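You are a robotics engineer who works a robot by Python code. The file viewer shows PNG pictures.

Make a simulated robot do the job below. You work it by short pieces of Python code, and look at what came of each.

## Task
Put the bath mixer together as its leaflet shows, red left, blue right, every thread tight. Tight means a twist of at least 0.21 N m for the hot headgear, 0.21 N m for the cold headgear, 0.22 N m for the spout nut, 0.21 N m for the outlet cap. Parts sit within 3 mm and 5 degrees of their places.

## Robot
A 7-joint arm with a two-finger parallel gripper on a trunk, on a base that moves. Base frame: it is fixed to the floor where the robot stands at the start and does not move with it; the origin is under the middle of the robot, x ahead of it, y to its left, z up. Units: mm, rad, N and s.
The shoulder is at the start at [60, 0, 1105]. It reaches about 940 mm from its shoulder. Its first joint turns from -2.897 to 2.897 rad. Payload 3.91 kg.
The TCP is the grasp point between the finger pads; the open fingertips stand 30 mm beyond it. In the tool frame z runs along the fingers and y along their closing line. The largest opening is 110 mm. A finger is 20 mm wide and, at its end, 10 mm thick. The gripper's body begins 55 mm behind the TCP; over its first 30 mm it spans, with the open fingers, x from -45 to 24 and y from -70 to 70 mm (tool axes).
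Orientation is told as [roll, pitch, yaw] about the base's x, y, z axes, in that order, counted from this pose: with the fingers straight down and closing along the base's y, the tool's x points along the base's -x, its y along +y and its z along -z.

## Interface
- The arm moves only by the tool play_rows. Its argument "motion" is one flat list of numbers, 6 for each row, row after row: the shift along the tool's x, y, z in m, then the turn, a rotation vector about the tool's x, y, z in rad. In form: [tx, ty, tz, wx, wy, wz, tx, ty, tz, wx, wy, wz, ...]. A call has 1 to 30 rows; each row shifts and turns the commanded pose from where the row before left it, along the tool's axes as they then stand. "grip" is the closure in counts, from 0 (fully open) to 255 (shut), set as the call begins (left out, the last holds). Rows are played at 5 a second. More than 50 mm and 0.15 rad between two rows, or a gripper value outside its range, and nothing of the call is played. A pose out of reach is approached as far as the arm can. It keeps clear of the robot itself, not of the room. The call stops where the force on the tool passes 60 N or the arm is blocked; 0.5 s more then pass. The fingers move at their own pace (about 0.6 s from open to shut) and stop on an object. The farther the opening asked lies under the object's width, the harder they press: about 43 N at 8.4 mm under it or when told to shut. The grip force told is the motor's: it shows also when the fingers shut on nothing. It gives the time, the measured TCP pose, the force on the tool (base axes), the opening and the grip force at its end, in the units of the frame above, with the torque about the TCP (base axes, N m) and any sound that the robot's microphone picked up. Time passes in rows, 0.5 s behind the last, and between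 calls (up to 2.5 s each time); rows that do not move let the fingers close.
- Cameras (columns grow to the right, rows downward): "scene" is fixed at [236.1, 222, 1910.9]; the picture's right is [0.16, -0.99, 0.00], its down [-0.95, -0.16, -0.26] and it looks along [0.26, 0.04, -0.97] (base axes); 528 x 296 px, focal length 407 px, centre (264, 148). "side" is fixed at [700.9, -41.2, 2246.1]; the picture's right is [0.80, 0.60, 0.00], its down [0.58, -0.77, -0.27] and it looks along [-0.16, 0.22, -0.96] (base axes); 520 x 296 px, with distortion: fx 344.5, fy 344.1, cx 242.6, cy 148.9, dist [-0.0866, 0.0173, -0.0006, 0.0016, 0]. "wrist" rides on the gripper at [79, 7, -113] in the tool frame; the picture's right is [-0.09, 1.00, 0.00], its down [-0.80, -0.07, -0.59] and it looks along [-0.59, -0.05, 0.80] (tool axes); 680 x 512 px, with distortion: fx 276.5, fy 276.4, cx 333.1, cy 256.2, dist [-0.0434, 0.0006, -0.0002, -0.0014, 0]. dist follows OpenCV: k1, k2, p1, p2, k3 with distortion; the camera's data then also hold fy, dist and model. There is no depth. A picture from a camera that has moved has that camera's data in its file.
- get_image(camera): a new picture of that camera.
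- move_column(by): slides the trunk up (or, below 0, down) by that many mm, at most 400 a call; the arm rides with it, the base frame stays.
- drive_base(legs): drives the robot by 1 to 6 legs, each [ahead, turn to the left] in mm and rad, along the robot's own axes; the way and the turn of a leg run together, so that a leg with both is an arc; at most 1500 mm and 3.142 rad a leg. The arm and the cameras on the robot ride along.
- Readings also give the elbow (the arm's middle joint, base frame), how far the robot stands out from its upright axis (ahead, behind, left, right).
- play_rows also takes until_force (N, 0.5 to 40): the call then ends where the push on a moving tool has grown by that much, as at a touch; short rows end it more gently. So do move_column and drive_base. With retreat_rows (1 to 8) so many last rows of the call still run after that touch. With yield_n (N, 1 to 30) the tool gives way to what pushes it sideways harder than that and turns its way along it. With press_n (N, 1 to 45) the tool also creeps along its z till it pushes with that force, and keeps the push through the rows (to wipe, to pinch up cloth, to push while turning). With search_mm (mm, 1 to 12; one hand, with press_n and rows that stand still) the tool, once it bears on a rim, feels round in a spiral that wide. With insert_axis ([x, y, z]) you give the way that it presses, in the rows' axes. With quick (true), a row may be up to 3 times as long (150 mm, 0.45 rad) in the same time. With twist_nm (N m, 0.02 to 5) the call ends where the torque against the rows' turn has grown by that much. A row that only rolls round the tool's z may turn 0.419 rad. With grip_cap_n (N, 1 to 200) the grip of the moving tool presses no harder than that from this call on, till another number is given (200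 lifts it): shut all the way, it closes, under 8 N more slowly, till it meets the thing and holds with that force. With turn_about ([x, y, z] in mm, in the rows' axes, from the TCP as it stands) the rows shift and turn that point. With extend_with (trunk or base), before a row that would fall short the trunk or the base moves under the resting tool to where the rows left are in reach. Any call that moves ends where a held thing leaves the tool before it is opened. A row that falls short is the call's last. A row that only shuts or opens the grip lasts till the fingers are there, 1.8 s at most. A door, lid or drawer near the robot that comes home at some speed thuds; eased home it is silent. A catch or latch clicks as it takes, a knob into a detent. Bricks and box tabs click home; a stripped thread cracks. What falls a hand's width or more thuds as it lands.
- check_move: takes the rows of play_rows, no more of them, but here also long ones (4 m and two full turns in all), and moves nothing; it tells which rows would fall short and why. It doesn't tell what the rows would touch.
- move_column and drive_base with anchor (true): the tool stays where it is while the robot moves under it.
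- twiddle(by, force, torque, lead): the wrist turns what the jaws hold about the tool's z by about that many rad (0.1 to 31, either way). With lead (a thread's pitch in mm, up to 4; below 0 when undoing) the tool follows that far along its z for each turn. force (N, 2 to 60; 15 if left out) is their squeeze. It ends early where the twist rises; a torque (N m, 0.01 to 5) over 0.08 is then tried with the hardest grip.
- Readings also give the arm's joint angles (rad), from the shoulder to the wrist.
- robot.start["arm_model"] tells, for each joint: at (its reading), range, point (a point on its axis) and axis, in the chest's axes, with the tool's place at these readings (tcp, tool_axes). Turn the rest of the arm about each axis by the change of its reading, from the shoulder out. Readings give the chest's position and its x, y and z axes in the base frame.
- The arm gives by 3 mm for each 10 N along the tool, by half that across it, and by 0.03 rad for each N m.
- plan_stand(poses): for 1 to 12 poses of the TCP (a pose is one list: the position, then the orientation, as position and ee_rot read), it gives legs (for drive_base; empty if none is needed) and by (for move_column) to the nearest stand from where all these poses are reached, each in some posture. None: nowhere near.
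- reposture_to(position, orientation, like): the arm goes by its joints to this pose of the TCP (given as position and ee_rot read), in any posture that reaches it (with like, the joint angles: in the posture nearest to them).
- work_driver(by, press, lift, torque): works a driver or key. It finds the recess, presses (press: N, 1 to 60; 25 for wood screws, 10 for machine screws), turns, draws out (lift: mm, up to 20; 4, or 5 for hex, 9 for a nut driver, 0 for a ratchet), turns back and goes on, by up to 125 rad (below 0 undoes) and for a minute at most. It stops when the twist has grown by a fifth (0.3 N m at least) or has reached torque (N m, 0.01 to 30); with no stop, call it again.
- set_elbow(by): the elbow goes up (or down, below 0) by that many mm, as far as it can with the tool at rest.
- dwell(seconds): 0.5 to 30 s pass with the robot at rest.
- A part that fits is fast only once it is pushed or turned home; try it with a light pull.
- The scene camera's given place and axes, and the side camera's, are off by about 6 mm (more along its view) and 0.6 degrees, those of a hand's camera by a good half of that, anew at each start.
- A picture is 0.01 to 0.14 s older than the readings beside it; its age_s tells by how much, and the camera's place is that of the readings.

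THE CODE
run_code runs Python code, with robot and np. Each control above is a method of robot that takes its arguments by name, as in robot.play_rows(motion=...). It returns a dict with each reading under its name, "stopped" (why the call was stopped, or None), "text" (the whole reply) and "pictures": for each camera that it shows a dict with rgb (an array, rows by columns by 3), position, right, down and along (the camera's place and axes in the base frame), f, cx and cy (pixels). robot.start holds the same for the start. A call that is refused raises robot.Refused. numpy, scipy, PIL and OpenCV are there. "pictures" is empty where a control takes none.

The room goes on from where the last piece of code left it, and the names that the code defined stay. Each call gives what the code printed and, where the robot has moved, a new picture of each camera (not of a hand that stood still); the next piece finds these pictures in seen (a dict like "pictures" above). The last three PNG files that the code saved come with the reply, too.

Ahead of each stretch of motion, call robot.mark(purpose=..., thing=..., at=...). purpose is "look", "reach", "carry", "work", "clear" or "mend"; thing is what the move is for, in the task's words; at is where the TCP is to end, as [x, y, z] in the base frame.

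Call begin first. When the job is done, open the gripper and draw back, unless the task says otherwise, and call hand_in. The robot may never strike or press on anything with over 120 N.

Request:
begin()

```text
The code runs in /workdir/runs/start0.
time: 0.0
position: [371.8, 175.7, 1155.8]
ee_rot: [0.0, -0.001, -0.001]
ft_force: [-0.7, 0.1, 0.5]
torque: [-0.01, 0.01, 0.0]
opening: 110.0
finger_force: 0.1
joint angles: [-0.504, -0.023, 0.009, 2.063, 0.0, 1.103, 0.513]
elbow: [84.1, 16.3, 1487.3]
trunk travel left (down, up): [-550.0, 60.0]
robot x, y, heading: [0.2, 2.6, 0.001]
stands out: [427.0, 250.0, 258.0, 258.0]
chest position: [-0.0, -0.8, 1104.5]
chest axes: [[1.0, 0.0, 0.0], [0.0, 1.0, -0.0001], [0.0, 0.0001, 1.0]]
at 0 s; pictures: scene, wrist, side
```

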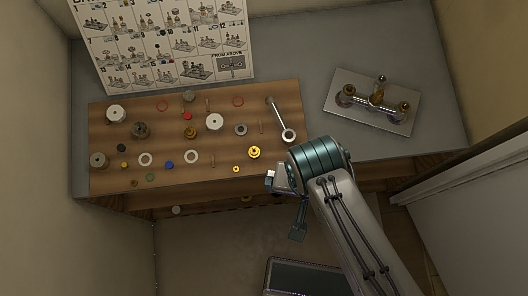

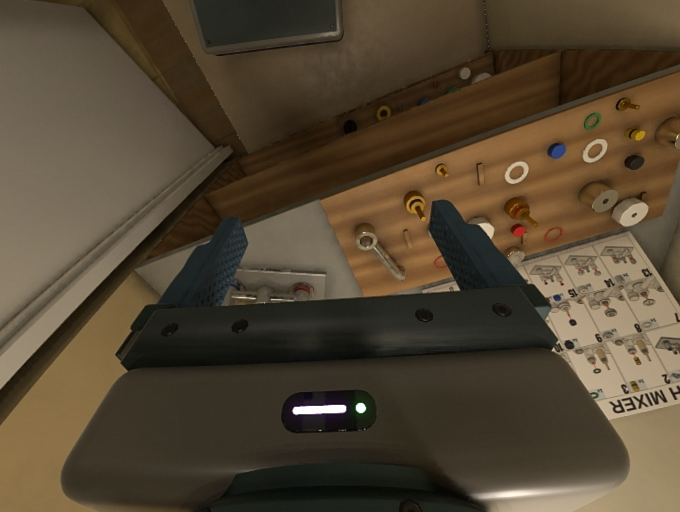

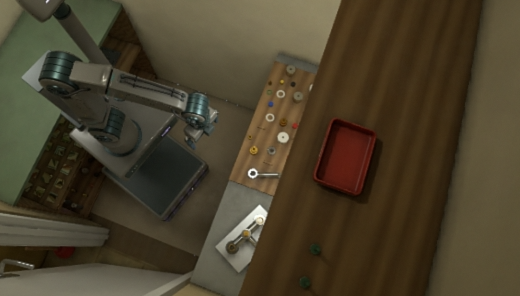

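```python
import cv2, os
from PIL import Image
print(os.getcwd())
st=robot.start
for k,v in st.items():
    if k!='pictures': print(k,':',v)
for k,p in st['pictures'].items():
    print(k,{a:(b if a!='rgb' else b.shape) for a,b in p.items()})
def save(img,name,s=1,crop=None):
    im=img
    if crop: im=im[crop[1]:crop[3],crop[0]:crop[2]]
    im=cv2.resize(im,None,fx=s,fy=s,interpolation=cv2.INTER_CUBIC)
    Image.fromarray(im).save(name)
P0=st['pictures']
save(P0['scene']['rgb'],'a.png',3)
save(P0['wrist']['rgb'][::-1,::-1].copy(),'b.png',2.2)
save(P0['side']['rgb'],'c.png',3)
```

```text
/workdir/runs/start0
stopped : None
text : time: 0.0
position: [371.8, 175.7, 1155.8]
ee_rot: [0.0, -0.001, -0.001]
ft_force: [-0.7, 0.1, 0.5]
torque: [-0.01, 0.01, 0.0]
opening: 110.0
finger_force: 0.1
joint angles: [-0.504, -0.023, 0.009, 2.063, 0.0, 1.103, 0.513]
elbow: [84.1, 16.3, 1487.3]
trunk travel left (down, up): [-550.0, 60.0]
robot x, y, heading: [0.2, 2.6, 0.001]
stands out: [427.0, 250.0, 258.0, 258.0]
chest position: [-0.0, -0.8, 1104.5]
chest axes: [[1.0, 0.0, 0.0], [0.0, 1.0, -0.0001], [0.0, 0.0001, 1.0]]
time : 0.0
position : [371.8, 175.7, 1155.8]
ee_rot : [0.0, -0.001, -0.001]
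ft_force : [-0.7, 0.1, 0.5]
torque : [-0.01, 0.01, 0.0]
opening : 110.0
finger_force : 0.1
joint angles : [-0.504, -0.023, 0.009, 2.063, 0.0, 1.103, 0.513]
elbow : [84.1, 16.3, 1487.3]
trunk travel left (down, up) : [-550.0, 60.0]
robot x, y, heading : [0.2, 2.6, 0.001]
stands out : [427.0, 250.0, 258.0, 258.0]
chest position : [-0.0, -0.8, 1104.5]
chest axes : [[1.0, 0.0, 0.0], [0.0, 1.0, -0.0001], [0.0, 0.0001, 1.0]]
arm_model : {'at': [-0.50423, -0.02304, 0.00838, 2.06228, 0.00017, 1.10218, 0.5126], 'range': [[-2.86234, 2.86234], [-1.46608, 2.05949], [-2.56563, 2.56563], [0.03491, 2.56563], [-2.86234, 2.86234], [-2.00713, 2.00713], [-3.00197, 3.00197]], 'point': [[60.0, -0.1, -159.9], [60.0, -0.1, 0.1], [57.7, -1.4, 114.0], [85.3, 14.1, 380.8], [187.2, 71.5, 364.0], [372.3, 175.6, 256.5], [372.3, 175.6, 186.5]], 'axis': [[0.0, 0.0001, -1.0], [-0.4831, 0.8756, 0.0001], [-0.0201, -0.0112, 0.9997], [-0.4904, 0.8715, -0.0001], [0.7776, 0.4375, -0.4515], [-0.4903, 0.8715, 0.0], [0.0, 0.0001, -1.0]], 'slides': [False, False, False, False, False, False, False], 'tcp': [372.3, 175.7, 51.5], 'tool_axes': [[-1.0, 0.0001, 0.0], [0.0001, 1.0, 0.0001], [0.0, 0.0001, -1.0]]}
scene {'position': array([ 236.1,  222. , 1910.9]), 'right': array([ 0.1641, -0.9864,  0.    ]), 'down': array([-0.952 , -0.1584, -0.2618]), 'along': array([ 0.2583,  0.043 , -0.9651]), 'f': 406.6, 'cx': 264.0, 'cy': 148.0, 'age_s': 0.097, 'rgb': (296, 528, 3)}
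wrist {'position': array([ 293.6,  183.7, 1269.8]), 'right': array([8.780e-02, 9.961e-01, 3.000e-04]), 'down': array([ 0.8013, -0.0708,  0.5941]), 'along': array([ 0.5919, -0.0518, -0.8044]), 'f': 276.5, 'cx': 333.1, 'cy': 256.2, 'fy': 276.4, 'dist': array([-0.0434,  0.0006, -0.0002, -0.0014,  0.    ]), 'model': 'radial', 'age_s': 0.031, 'rgb': (512, 680, 3)}
side {'position': array([ 700.9,  -41.2, 2246.1]), 'right': array([0.7967, 0.6043, 0.    ]), 'down': array([ 0.5819, -0.7671, -0.2701]), 'along': array([-0.1632,  0.2152, -0.9628]), 'f': 344.5, 'cx': 242.6, 'cy': 148.9, 'fy': 344.1, 'dist': array([-0.0866,  0.0173, -0.0006,  0.0016,  0.    ]), 'model': 'radial', 'age_s': 0.115, 'rgb': (296, 520, 3)}
at 0 s; pictures: a.png, b.png, c.png
```

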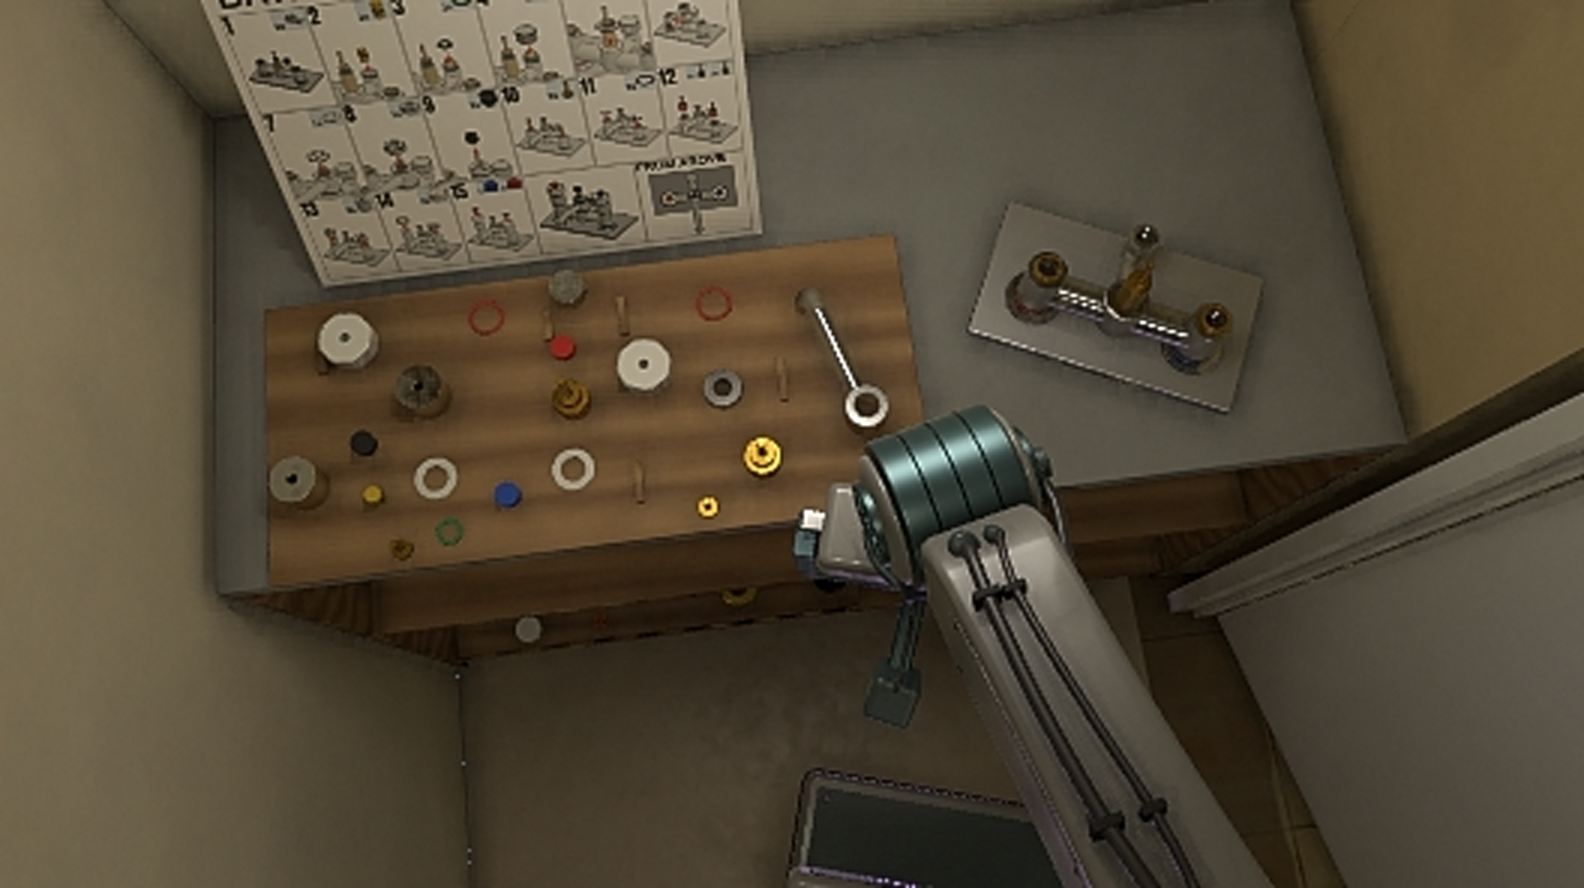

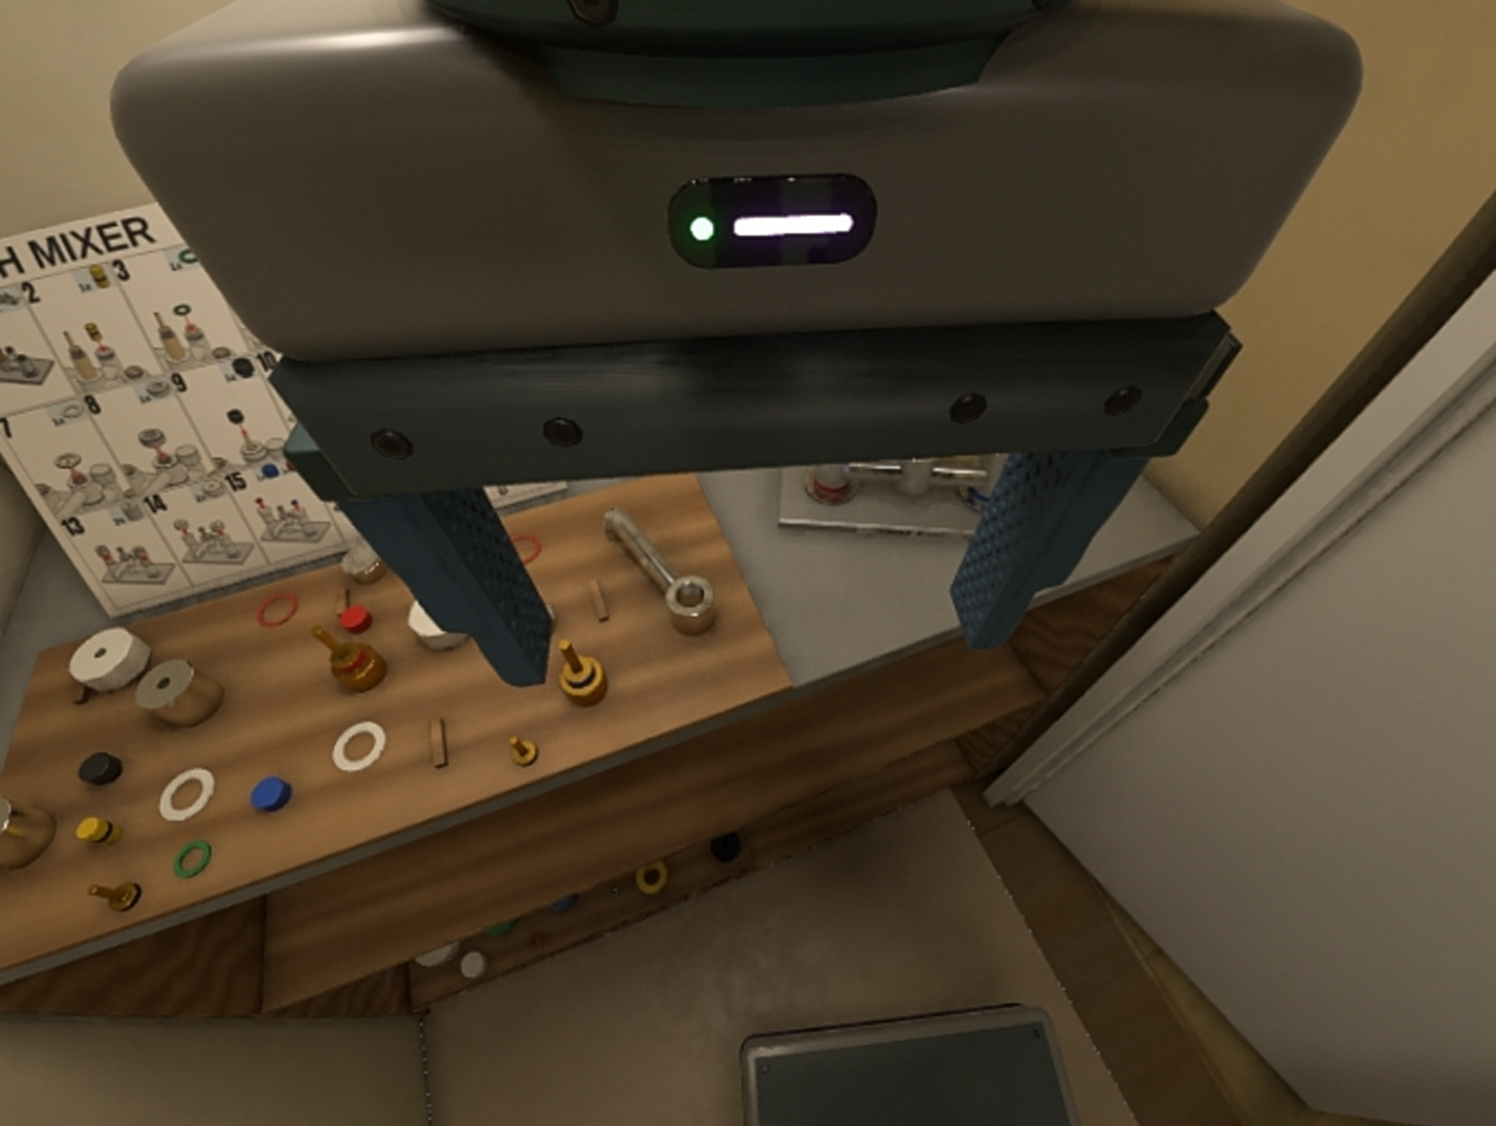

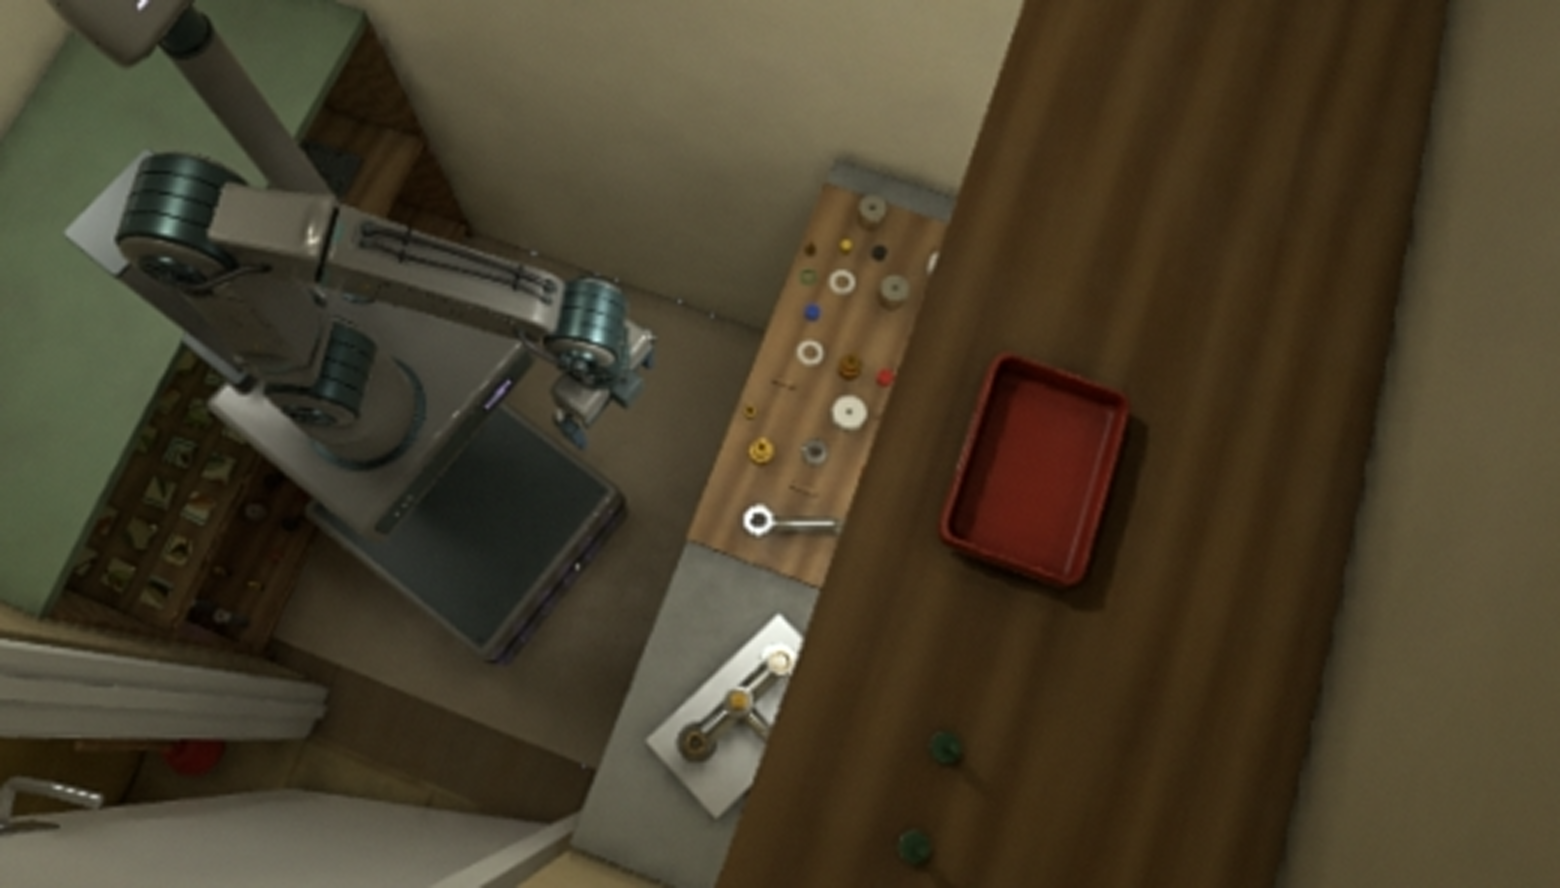

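```python
from scipy.spatial.transform import Rotation as Rot
from scipy.optimize import least_squares
np.set_printoptions(precision=2,suppress=True,linewidth=160)
def camK(c):
    return np.array([[c['f'],0,c['cx']],[0,c.get('fy',c['f']),c['cy']],[0,0,1.]]), np.array(c.get('dist',np.zeros(5)),float)
def camR(c):
    M=np.array([c['right'],c['down'],c['along']],float)
    U,S,Vt=np.linalg.svd(M); return U@Vt
def proj(c,X):
    X=np.atleast_2d(np.array(X,float)); K,d=camK(c)
    Y=(X-c['position'])@camR(c).T
    x=Y[:,0]/Y[:,2]; y=Y[:,1]/Y[:,2]; r2=x*x+y*y
    k=1+d[0]*r2+d[1]*r2**2+d[4]*r2**3
    xd=x*k+2*d[2]*x*y+d[3]*(r2+2*x*x); yd=y*k+d[2]*(r2+2*y*y)+2*d[3]*x*y
    return np.stack([K[0,0]*xd+K[0,2],K[1,1]*yd+K[1,2]],1)
def ray(c,uv):
    K,d=camK(c)
    p=cv2.undistortPointsIter(np.array(uv,float).reshape(-1,1,2),K,d,None,None,(cv2.TERM_CRITERIA_COUNT|cv2.TERM_CRITERIA_EPS,50,1e-10)).reshape(-1,2)
    v=np.c_[p,np.ones(len(p))]@camR(c)
    v/=np.linalg.norm(v,axis=1)[:,None]
    return v[0] if np.ndim(uv)==1 else v
def onz(c,uv,z):
    v=ray(c,uv); o=np.array(c['position'])
    if v.ndim==1: return o+v*(z-o[2])/v[2]
    return o+v*((z-o[2])/v[:,2])[:,None]
def tri(obs):
    A=np.zeros((3,3));b=np.zeros(3)
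    for c,uv in obs:
        v=ray(c,uv);M=np.eye(3)-np.outer(v,v);A+=M;b+=M@c['position']
    X=np.linalg.solve(A,b)
    return X,[np.round(proj(c,X)[0]-uv,1) for c,uv in obs]
S,W,D=P0['scene'],P0['wrist'],P0['side']
def s3(x,y): return np.array([(x+.5)/3-.5,(y+.5)/3-.5])
def wf(x,y,s=2.2): return np.array([679-((x+.5)/s-.5),511-((y+.5)/s-.5)])
pts={'blue':((507,494),(270,792),(812,312)),'wring1':((435,478),(187,794),(842,282)),'wring2':((573,469),(359,746),(810,352)),'green':((450,531),(192,858),(807,277)),
'red':((563,347),(355,617),(885,377)),'spoutring':((866,406),(690,594),(758,520)),'boardcorner':(None,(793,686),(688,540)),'black':((363,442),(99,765),(879,253)),'platecorner':((969,331),(779,524),(779,614))}
for k,(a,b,c) in pts.items():
    obs=[(W,wf(*b)),(D,s3(*c))]+([(S,s3(*a))] if a else [])
    print(k,*tri(obs))
save(S['rgb'],'a.png',7,(60,0,270,105))
save(W['rgb'][::-1,::-1].copy(),'b.png',6,(0,80,260,290))
save(S['rgb'],'c.png',10,(310,55,435,150))
```

```text
blue [434.9  512.27 848.28] [array([-1.3, -0.2]), array([ 0.2, -0.7]), array([ 0.6, -0.3])]
wring1 [440.25 582.11 839.09] [array([-1.3, -0.1]), array([ 0.2, -0.7]), array([ 0.7, -0.2])]
wring2 [468.01 461.84 840.86] [array([-1.7,  0.3]), array([ 0.1, -0.6]), array([ 0.1, -0.1])]
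green [394.86 555.8  842.95] [array([-1.4, -0.3]), array([ 0.2, -0.8]), array([ 0.8, -0.4])]
red [577.83 493.95 847.11] [array([-1.6,  0.4]), array([ 0.2, -0.6]), array([0.1, 0.2])]
spoutring [560.91 212.05 869.29] [array([-2.8,  0.1]), array([ 0.5, -0.5]), array([-0.8, -0. ])]
boardcorner [496.22 138.28 823.16] [array([-1.6, -0.4]), array([ 0.6, -0.4])]
black [459.56 648.26 853.07] [array([-0.8, -0.4]), array([ 0.3, -0.8]), array([ 1.1, -0.2])]
platecorner [659.44 129.59 831.31] [array([-2.7,  0.7]), array([ 0.4, -0. ]), array([-1.7,  0.5])]
at 0 s; pictures: a.png, b.png, c.png
```

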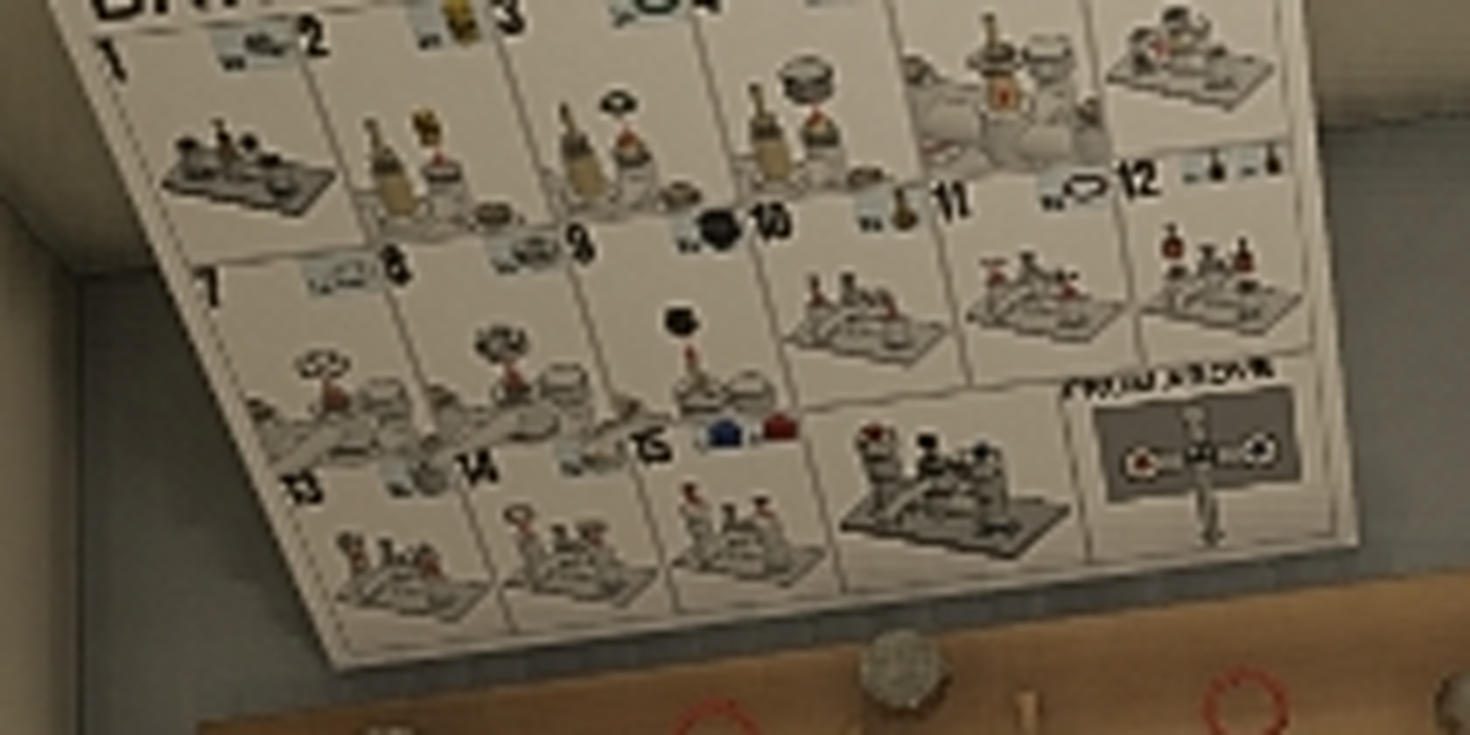

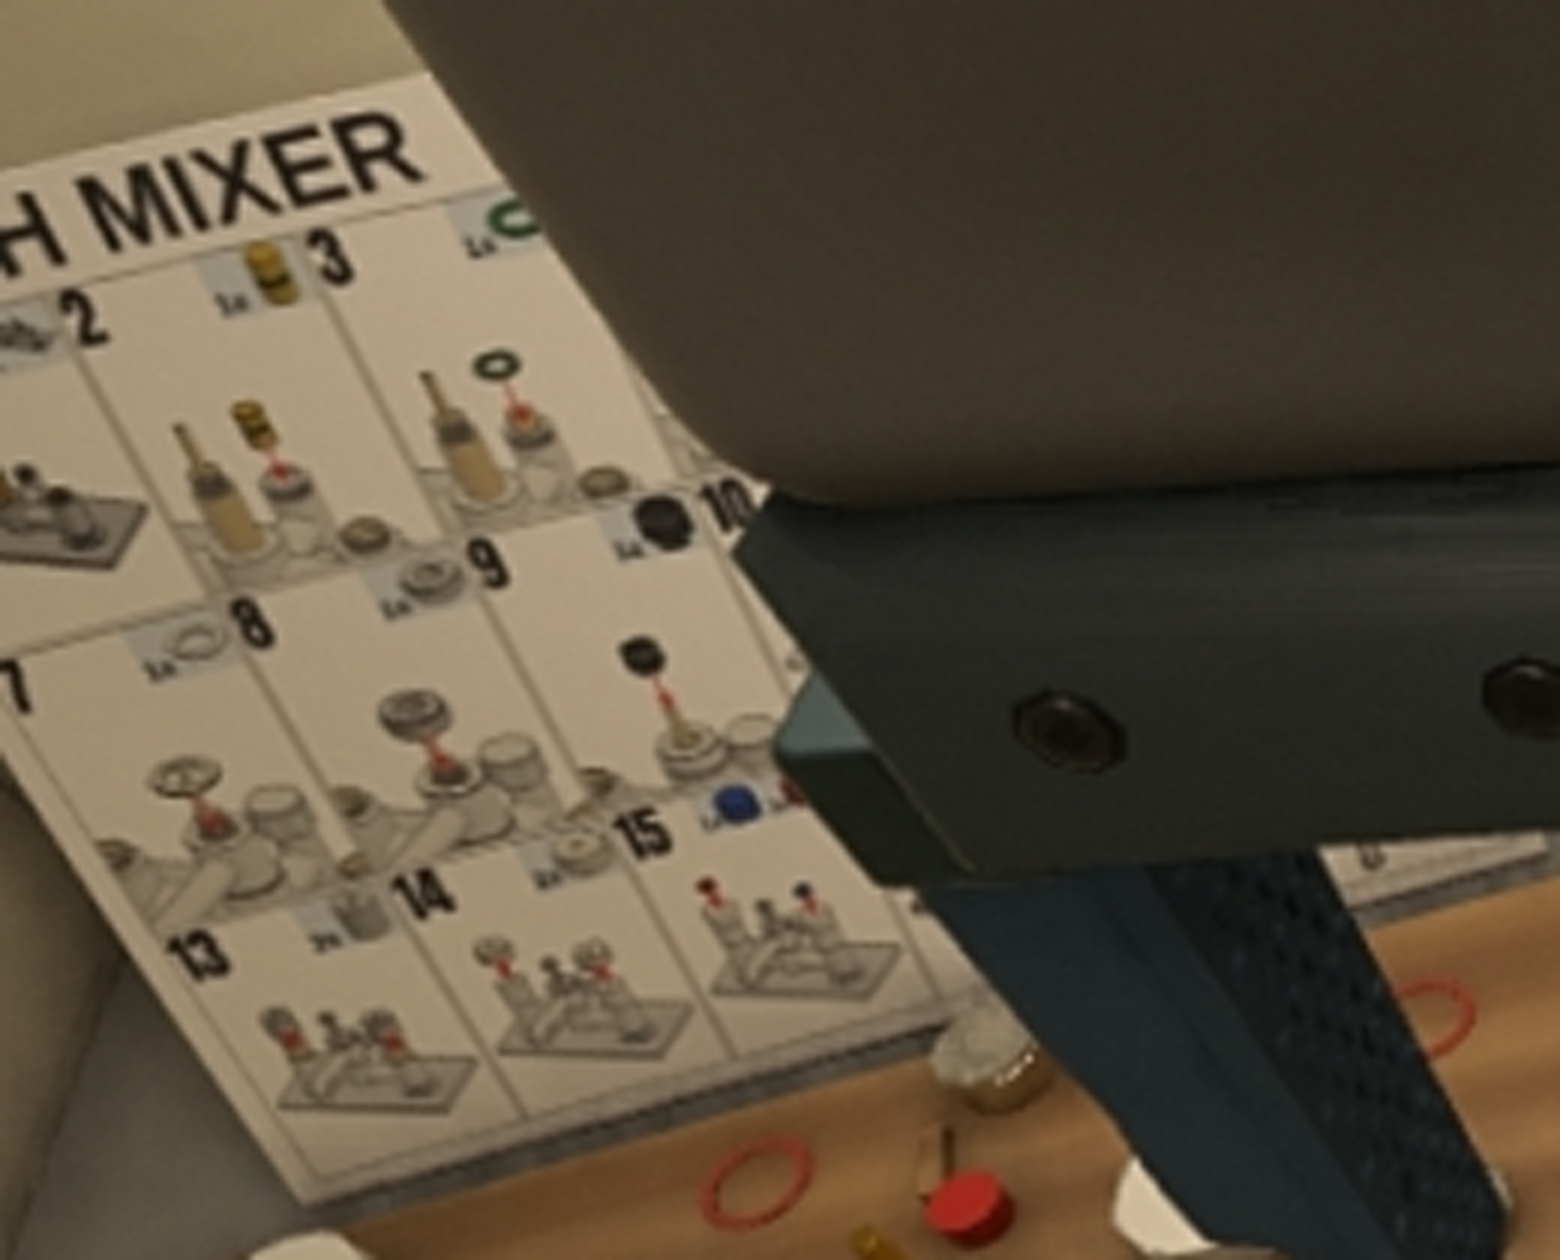

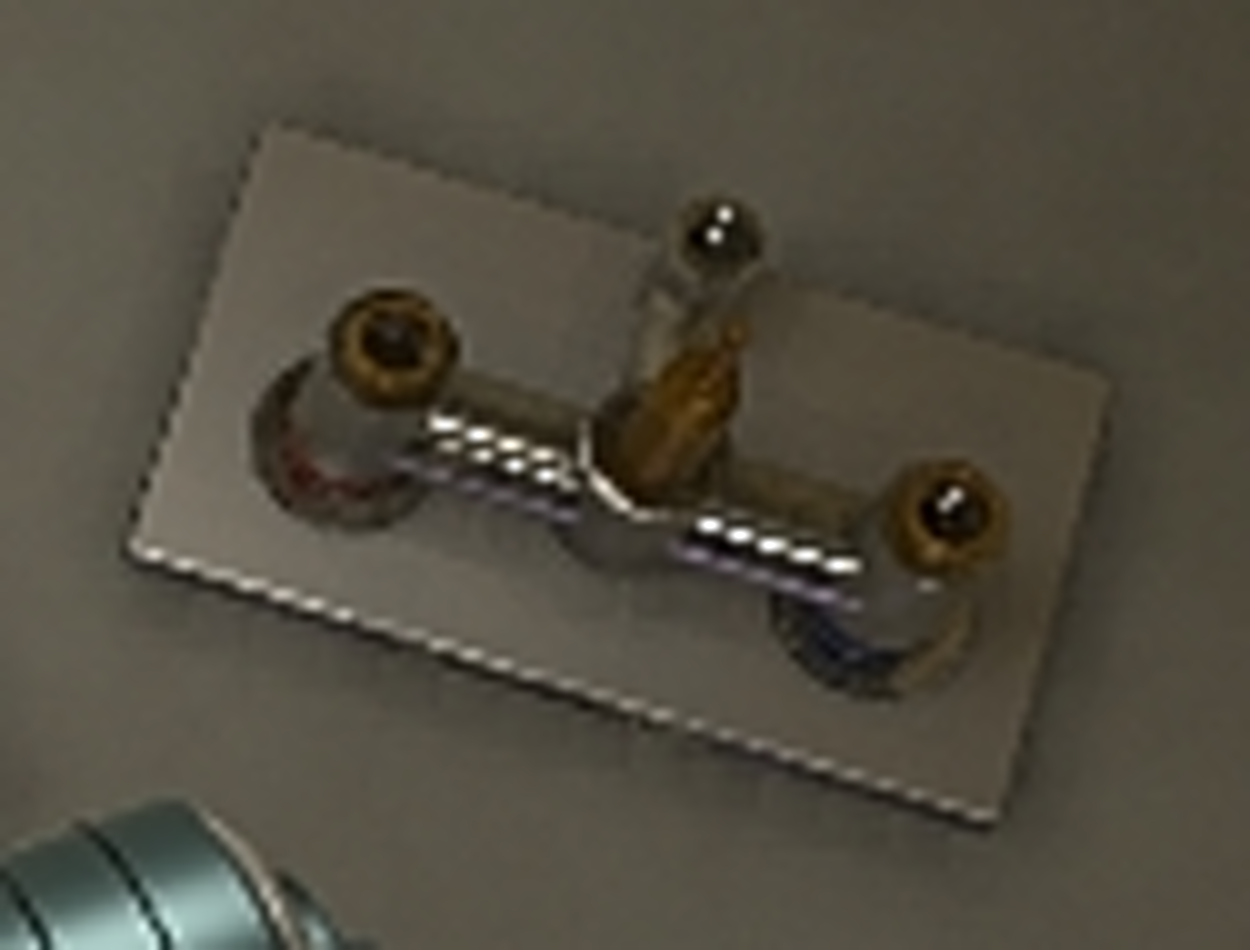

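```python
zb=832
for n,p in {'bench FL':(218,596),'bench BL':(215,118),'bench BR':(1290,3),'bench FR':(1408,440),'board FL':(270,587),'board BL':(265,310),'board BR':(894,236),'leaf BL':(324,286),'leaf BR':(762,233),
  'plate1':(969,331),'plate2':(1228,411),'plate3':(1263,277),'plate4':(1011,202)}.items():
    print(n,onz(S,s3(*p),zb))
for n,p in {'bench FL':(835,157),'bench FR':(573,845),'plate1':(779,614),'plate2':(715,818),'plate?':(648,742)}.items():
    print('side',n,onz(D,s3(*p),zb))
for z in (1400,1500,1600,1700,1800):
    print(z,[onz(D,s3(*p),z)[:2] for p in [(1025,0),(718,887),(1447,0),(1283,887)]])
print('base corners',[onz(D,s3(*p),300) for p in [(627,503),(495,662),(308,512)]])
print('door',[onz(D,s3(*p),0) for p in [(585,768),(275,640),(757,330),(470,235)]], onz(S,s3(1175,603),0),onz(S,s3(1222,616),0))
save(D['rgb'],'c.png',10,(200,190,290,285))
save(S['rgb'],'a.png',6,(85,75,315,200))
save(W['rgb'][::-1,::-1].copy(),'b.png',4.2,(0,210,370,430))
```

```text
bench FL [304.31 750.21 832.  ]
bench BL [761.41 888.53 832.  ]
bench BR [1066.9  -151.84  832.  ]
bench FR [ 622.12 -285.77  832.  ]
board FL [319.63 706.93 832.  ]
board BL [573.33 783.85 832.  ]
board BR [746.08 208.45 832.  ]
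leaf BL [606.1  735.28 832.  ]
leaf BR [728.35 334.14 832.  ]
plate1 [661.56 125.03 832.  ]
plate2 [ 622.85 -120.86  832.  ]
plate3 [ 761.74 -144.14  832.  ]
plate4 [800.12 101.75 832.  ]
side bench FL [308.58 748.91 832.  ]
side bench FR [ 624.29 -276.2   832.  ]
side plate1 [658.08 128.39 832.  ]
side plate2 [ 750.32 -136.58  832.  ]
side plate? [ 620.92 -113.31  832.  ]
1400 [array([512.21, 693.19]), array([ 763.46, -137.82]), array([856.01, 974.88]), array([1121.37,  124.5 ])]
1500 [array([534.51, 606.4 ]), array([ 756.07, -126.4 ]), array([837.68, 854.79]), array([1071.68,  104.92])]
1600 [array([556.81, 519.6 ]), array([ 748.68, -114.98]), array([819.35, 734.7 ]), array([1021.98,   85.33])]
1700 [array([579.12, 432.8 ]), array([ 741.28, -103.56]), array([801.01, 614.61]), array([972.29,  65.75])]
1800 [array([601.42, 346.  ]), array([733.89, -92.14]), array([782.68, 494.52]), array([922.59,  46.16])]
base corners [array([281.53, 186.63, 300.  ]), array([ 274.63, -200.85,  300.  ]), array([-205.13, -207.41,  300.  ])]
door [array([ 501.77, -278.33,    0.  ]), array([-207.32, -489.15,    0.  ]), array([199.92, 728.15,   0.  ]), array([-502.67,  508.37,    0.  ])] [ 592.56 -325.91    0.  ] [ 584.28 -400.11    0.  ]
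at 0 s; pictures: c.png, a.png, b.png
```

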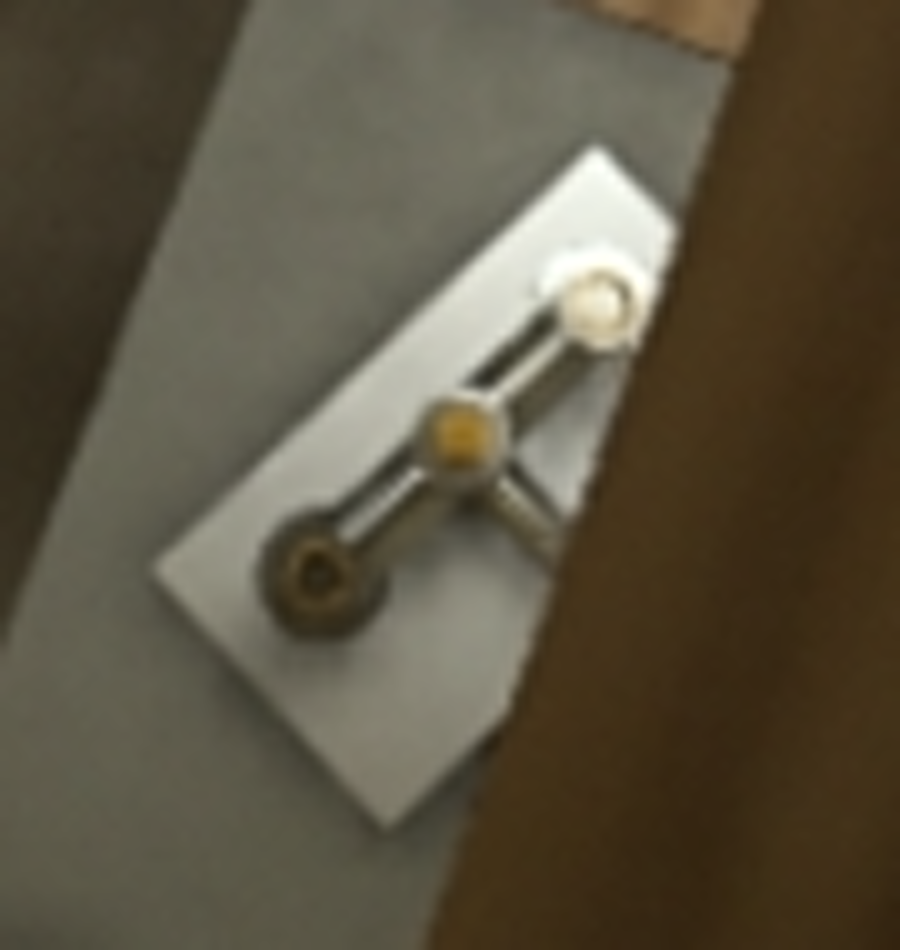

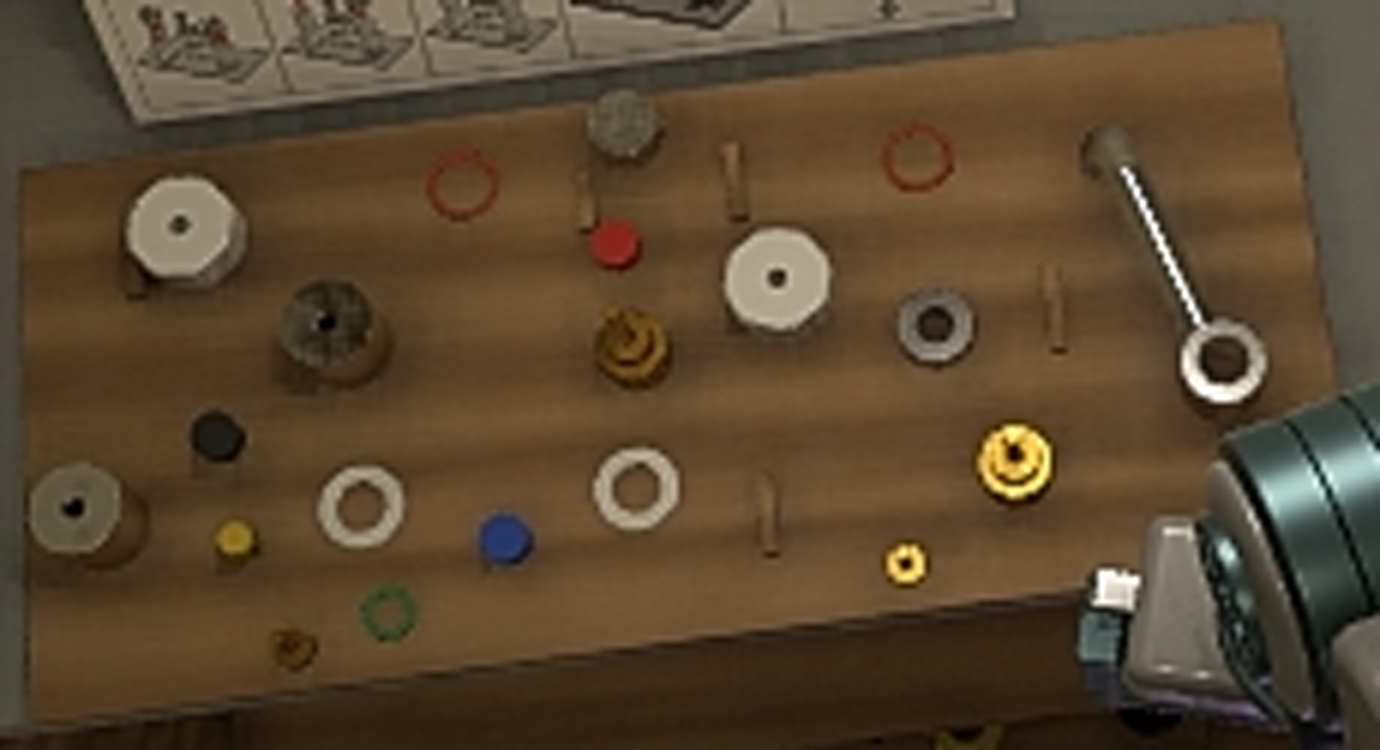

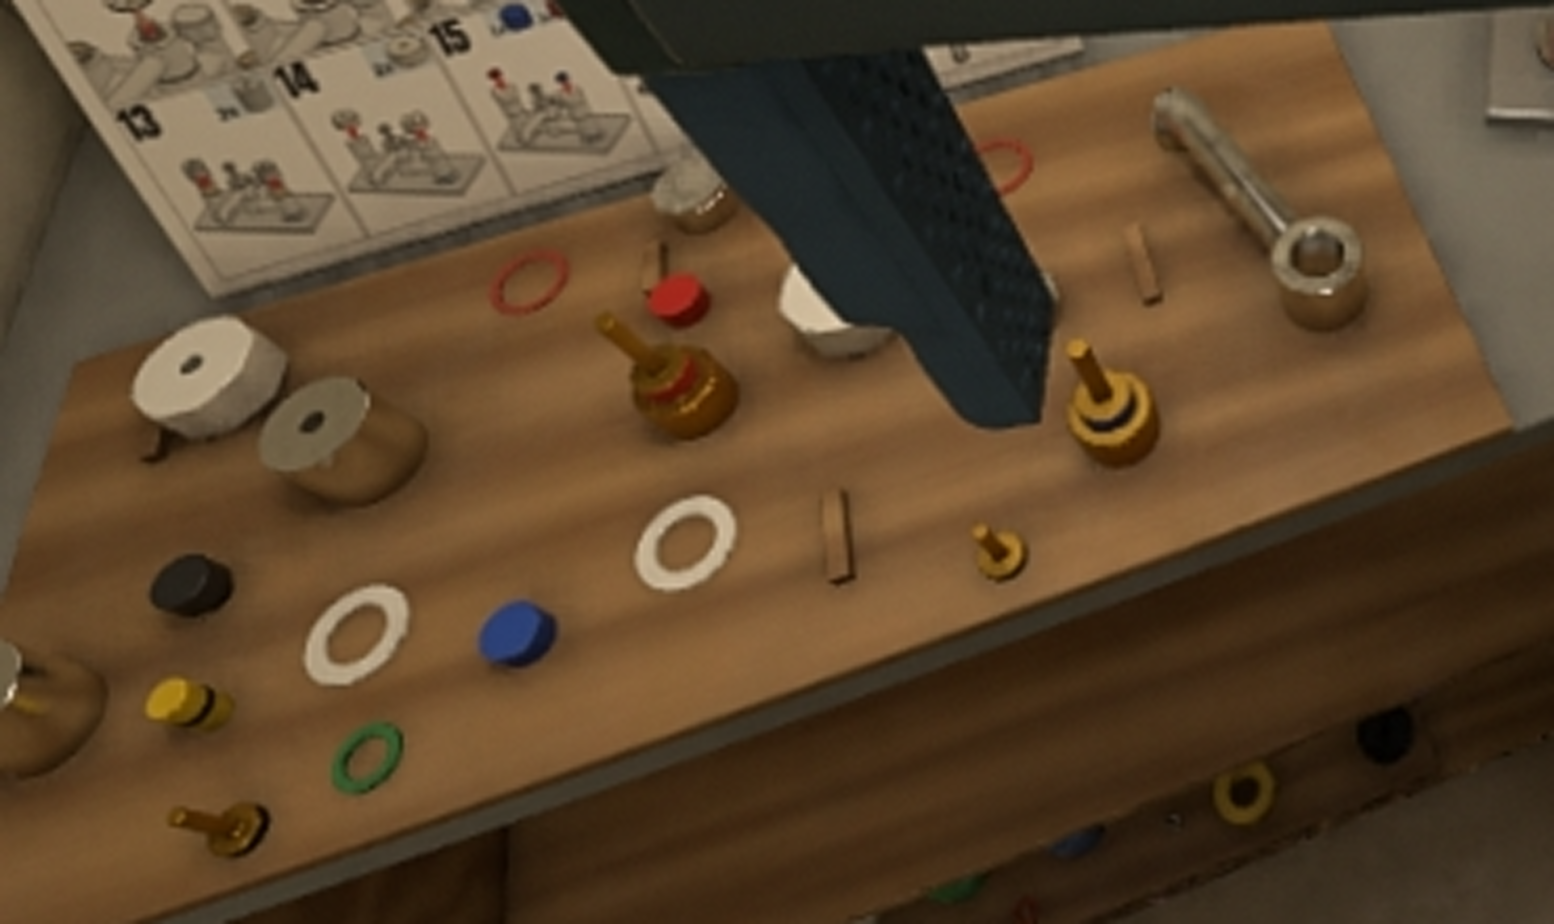

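```python
nb=np.array([.956,.293,0]);nb/=np.linalg.norm(nb); lb=np.array([-nb[1],nb[0],0]); HB=np.arctan2(nb[1],nb[0])
def nl(X): X=np.array(X); return np.round([X@nb,X@lb,X[2]],1)
for z in (700,830,900,1000):
    print(z,[nl(onz(D,s3(*p),z)) for p in [(365,15),(300,130),(45,615),(68,232),(210,400)]])
print('floor',nl(onz(D,s3(470,235),0)),nl(onz(D,s3(275,640),0)),nl(onz(D,s3(757,330),0)))
AM=st['arm_model']
def fk(q):
    T=np.eye(4); pts=[]
    for i in range(7):
        a=np.array(AM['axis'][i]);a/=np.linalg.norm(a);p=np.array(AM['point'][i])
        pts.append(T[:3,:3]@p+T[:3,3])
        R=Rot.from_rotvec(a*(q[i]-AM['at'][i])).as_matrix();M=np.eye(4);M[:3,:3]=R;M[:3,3]=p-R@p
        T=T@M
    return T[:3,:3]@np.array(AM['tcp'])+T[:3,3],T[:3,:3]@np.array(AM['tool_axes']).T,np.array(pts)
def legs_end(legs,x=0,y=0,h=0):
    for a,t in legs:
        c=a*np.sinc(t/2/np.pi); x+=c*np.cos(h+t/2);y+=c*np.sin(h+t/2);h+=t
    return x,y,h
for L in ([[40,1.15],[100,0],[45,-.85]],[[35,1.15],[115,0],[30,-.85]]):
    e=legs_end(L);print(e,nl([e[0],e[1],0]))
print(robot.plan_stand(poses=[[400,690,880,0,0,1.87],[540,700,880,0,0,.3],[755,-10,960,0,0,0],[680,-75,1020,0,0,0],[450,260,865,0,0,.3]]))
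```

```text
700 [array([-393.,  701.,  700.]), array([-393.5,  445.6,  700. ]), array([-393.4, -455.8,  700. ]), array([-695.2,  132.2,  700. ]), array([-304.7,  -51.1,  700. ])]
830 [array([-304.6,  621.4,  830. ]), array([-305.1,  387.5,  830. ]), array([-305. , -438.1,  830. ]), array([-581.4,  100.5,  830. ]), array([-223.8,  -67.3,  830. ])]
900 [array([-257. ,  578.6,  900. ]), array([-257.5,  356.3,  900. ]), array([-257.4, -428.5,  900. ]), array([-520.1,   83.4,  900. ]), array([-180.2,  -76.1,  900. ])]
1000 [array([-189.1,  517.5, 1000. ]), array([-189.5,  311.6, 1000. ]), array([-189.3, -414.9, 1000. ]), array([-432.6,   59. , 1000. ]), array([-117.9,  -88.6, 1000. ])]
floor [-331.6  633.4    0. ] [-341.6 -406.9    0. ] [404.5 637.6   0. ]
(np.float64(105.2746644798381), np.float64(140.80157587406603), 0.29999999999999993) [141.9 103.8   0. ]
(np.float64(96.54090074712286), np.float64(142.27096392077968), 0.29999999999999993) [134.  107.7   0. ]
{'stopped': None, 'text': 'legs: [[0.0, 0.464], [167.7, 0.0], [0.0, -0.202]]\nby: 0.0', 'legs': [[0.0, 0.464], [167.7, 0.0], [0.0, -0.202]], 'by': 0.0, 'pictures': {}}
at 0 s; pictures: scene, wrist, side
```

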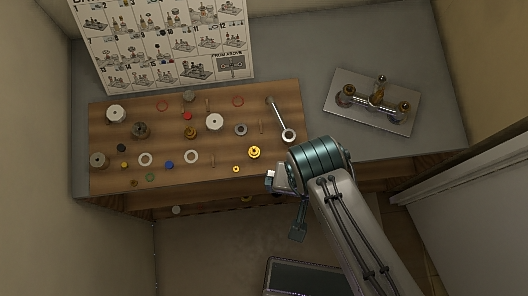

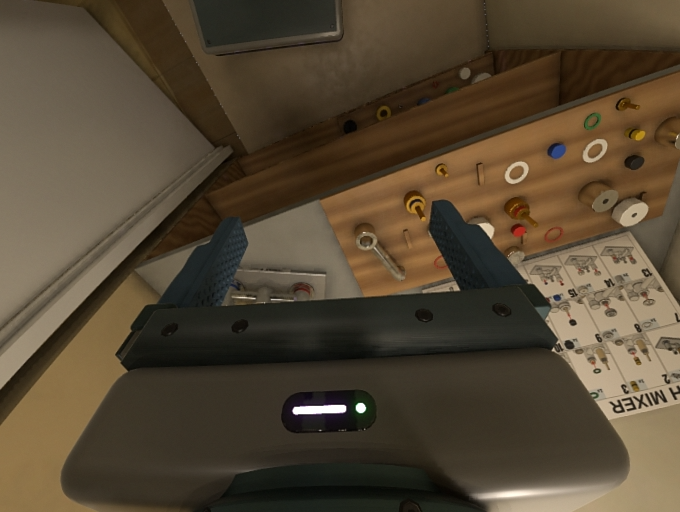

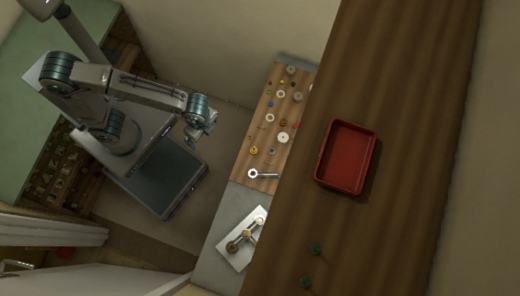

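```python
def brief(r):
    print({k:r.get(k) for k in ('stopped','time','position','ee_rot','ft_force','torque','opening','finger_force')})
    extra=[l for l in r['text'].split('\n') if not any(l.startswith(s) for s in ('time','position','ee_rot','ft_force','torque:','opening','finger_force','elbow','trunk','robot x','stands','chest'))]
    print('  |',' | '.join(extra))
robot.mark(purpose='reach',thing='yellow check valve of the bath mixer',at=[422,393,1156])
r=robot.drive_base(legs=[[70,1.05],[70,0],[35,-.75]])
print(r['text'])
```

```text
time: 5.6
position: [411.4, 405.5, 1155.6]
ee_rot: [0.0, 0.001, 0.333]
ft_force: [1.0, -0.1, 1.1]
torque: [0.01, -0.01, -0.02]
opening: 110.0
finger_force: 0.0
joint angles: [-0.503, -0.023, 0.009, 2.063, 0.002, 1.101, 0.511]
elbow: [193.5, 159.9, 1485.5]
trunk travel left (down, up): [-550.0, 60.0]
robot x, y, heading: [118.7, 114.4, 0.332]
stands out: [428.0, 257.0, 258.0, 258.0]
chest position: [116.8, 118.6, 1105.8]
chest axes: [[0.9449, 0.3274, -0.0004], [-0.3274, 0.9449, -0.0002], [0.0003, 0.0003, 1.0]]
at 6 s; pictures: scene, wrist, side
```

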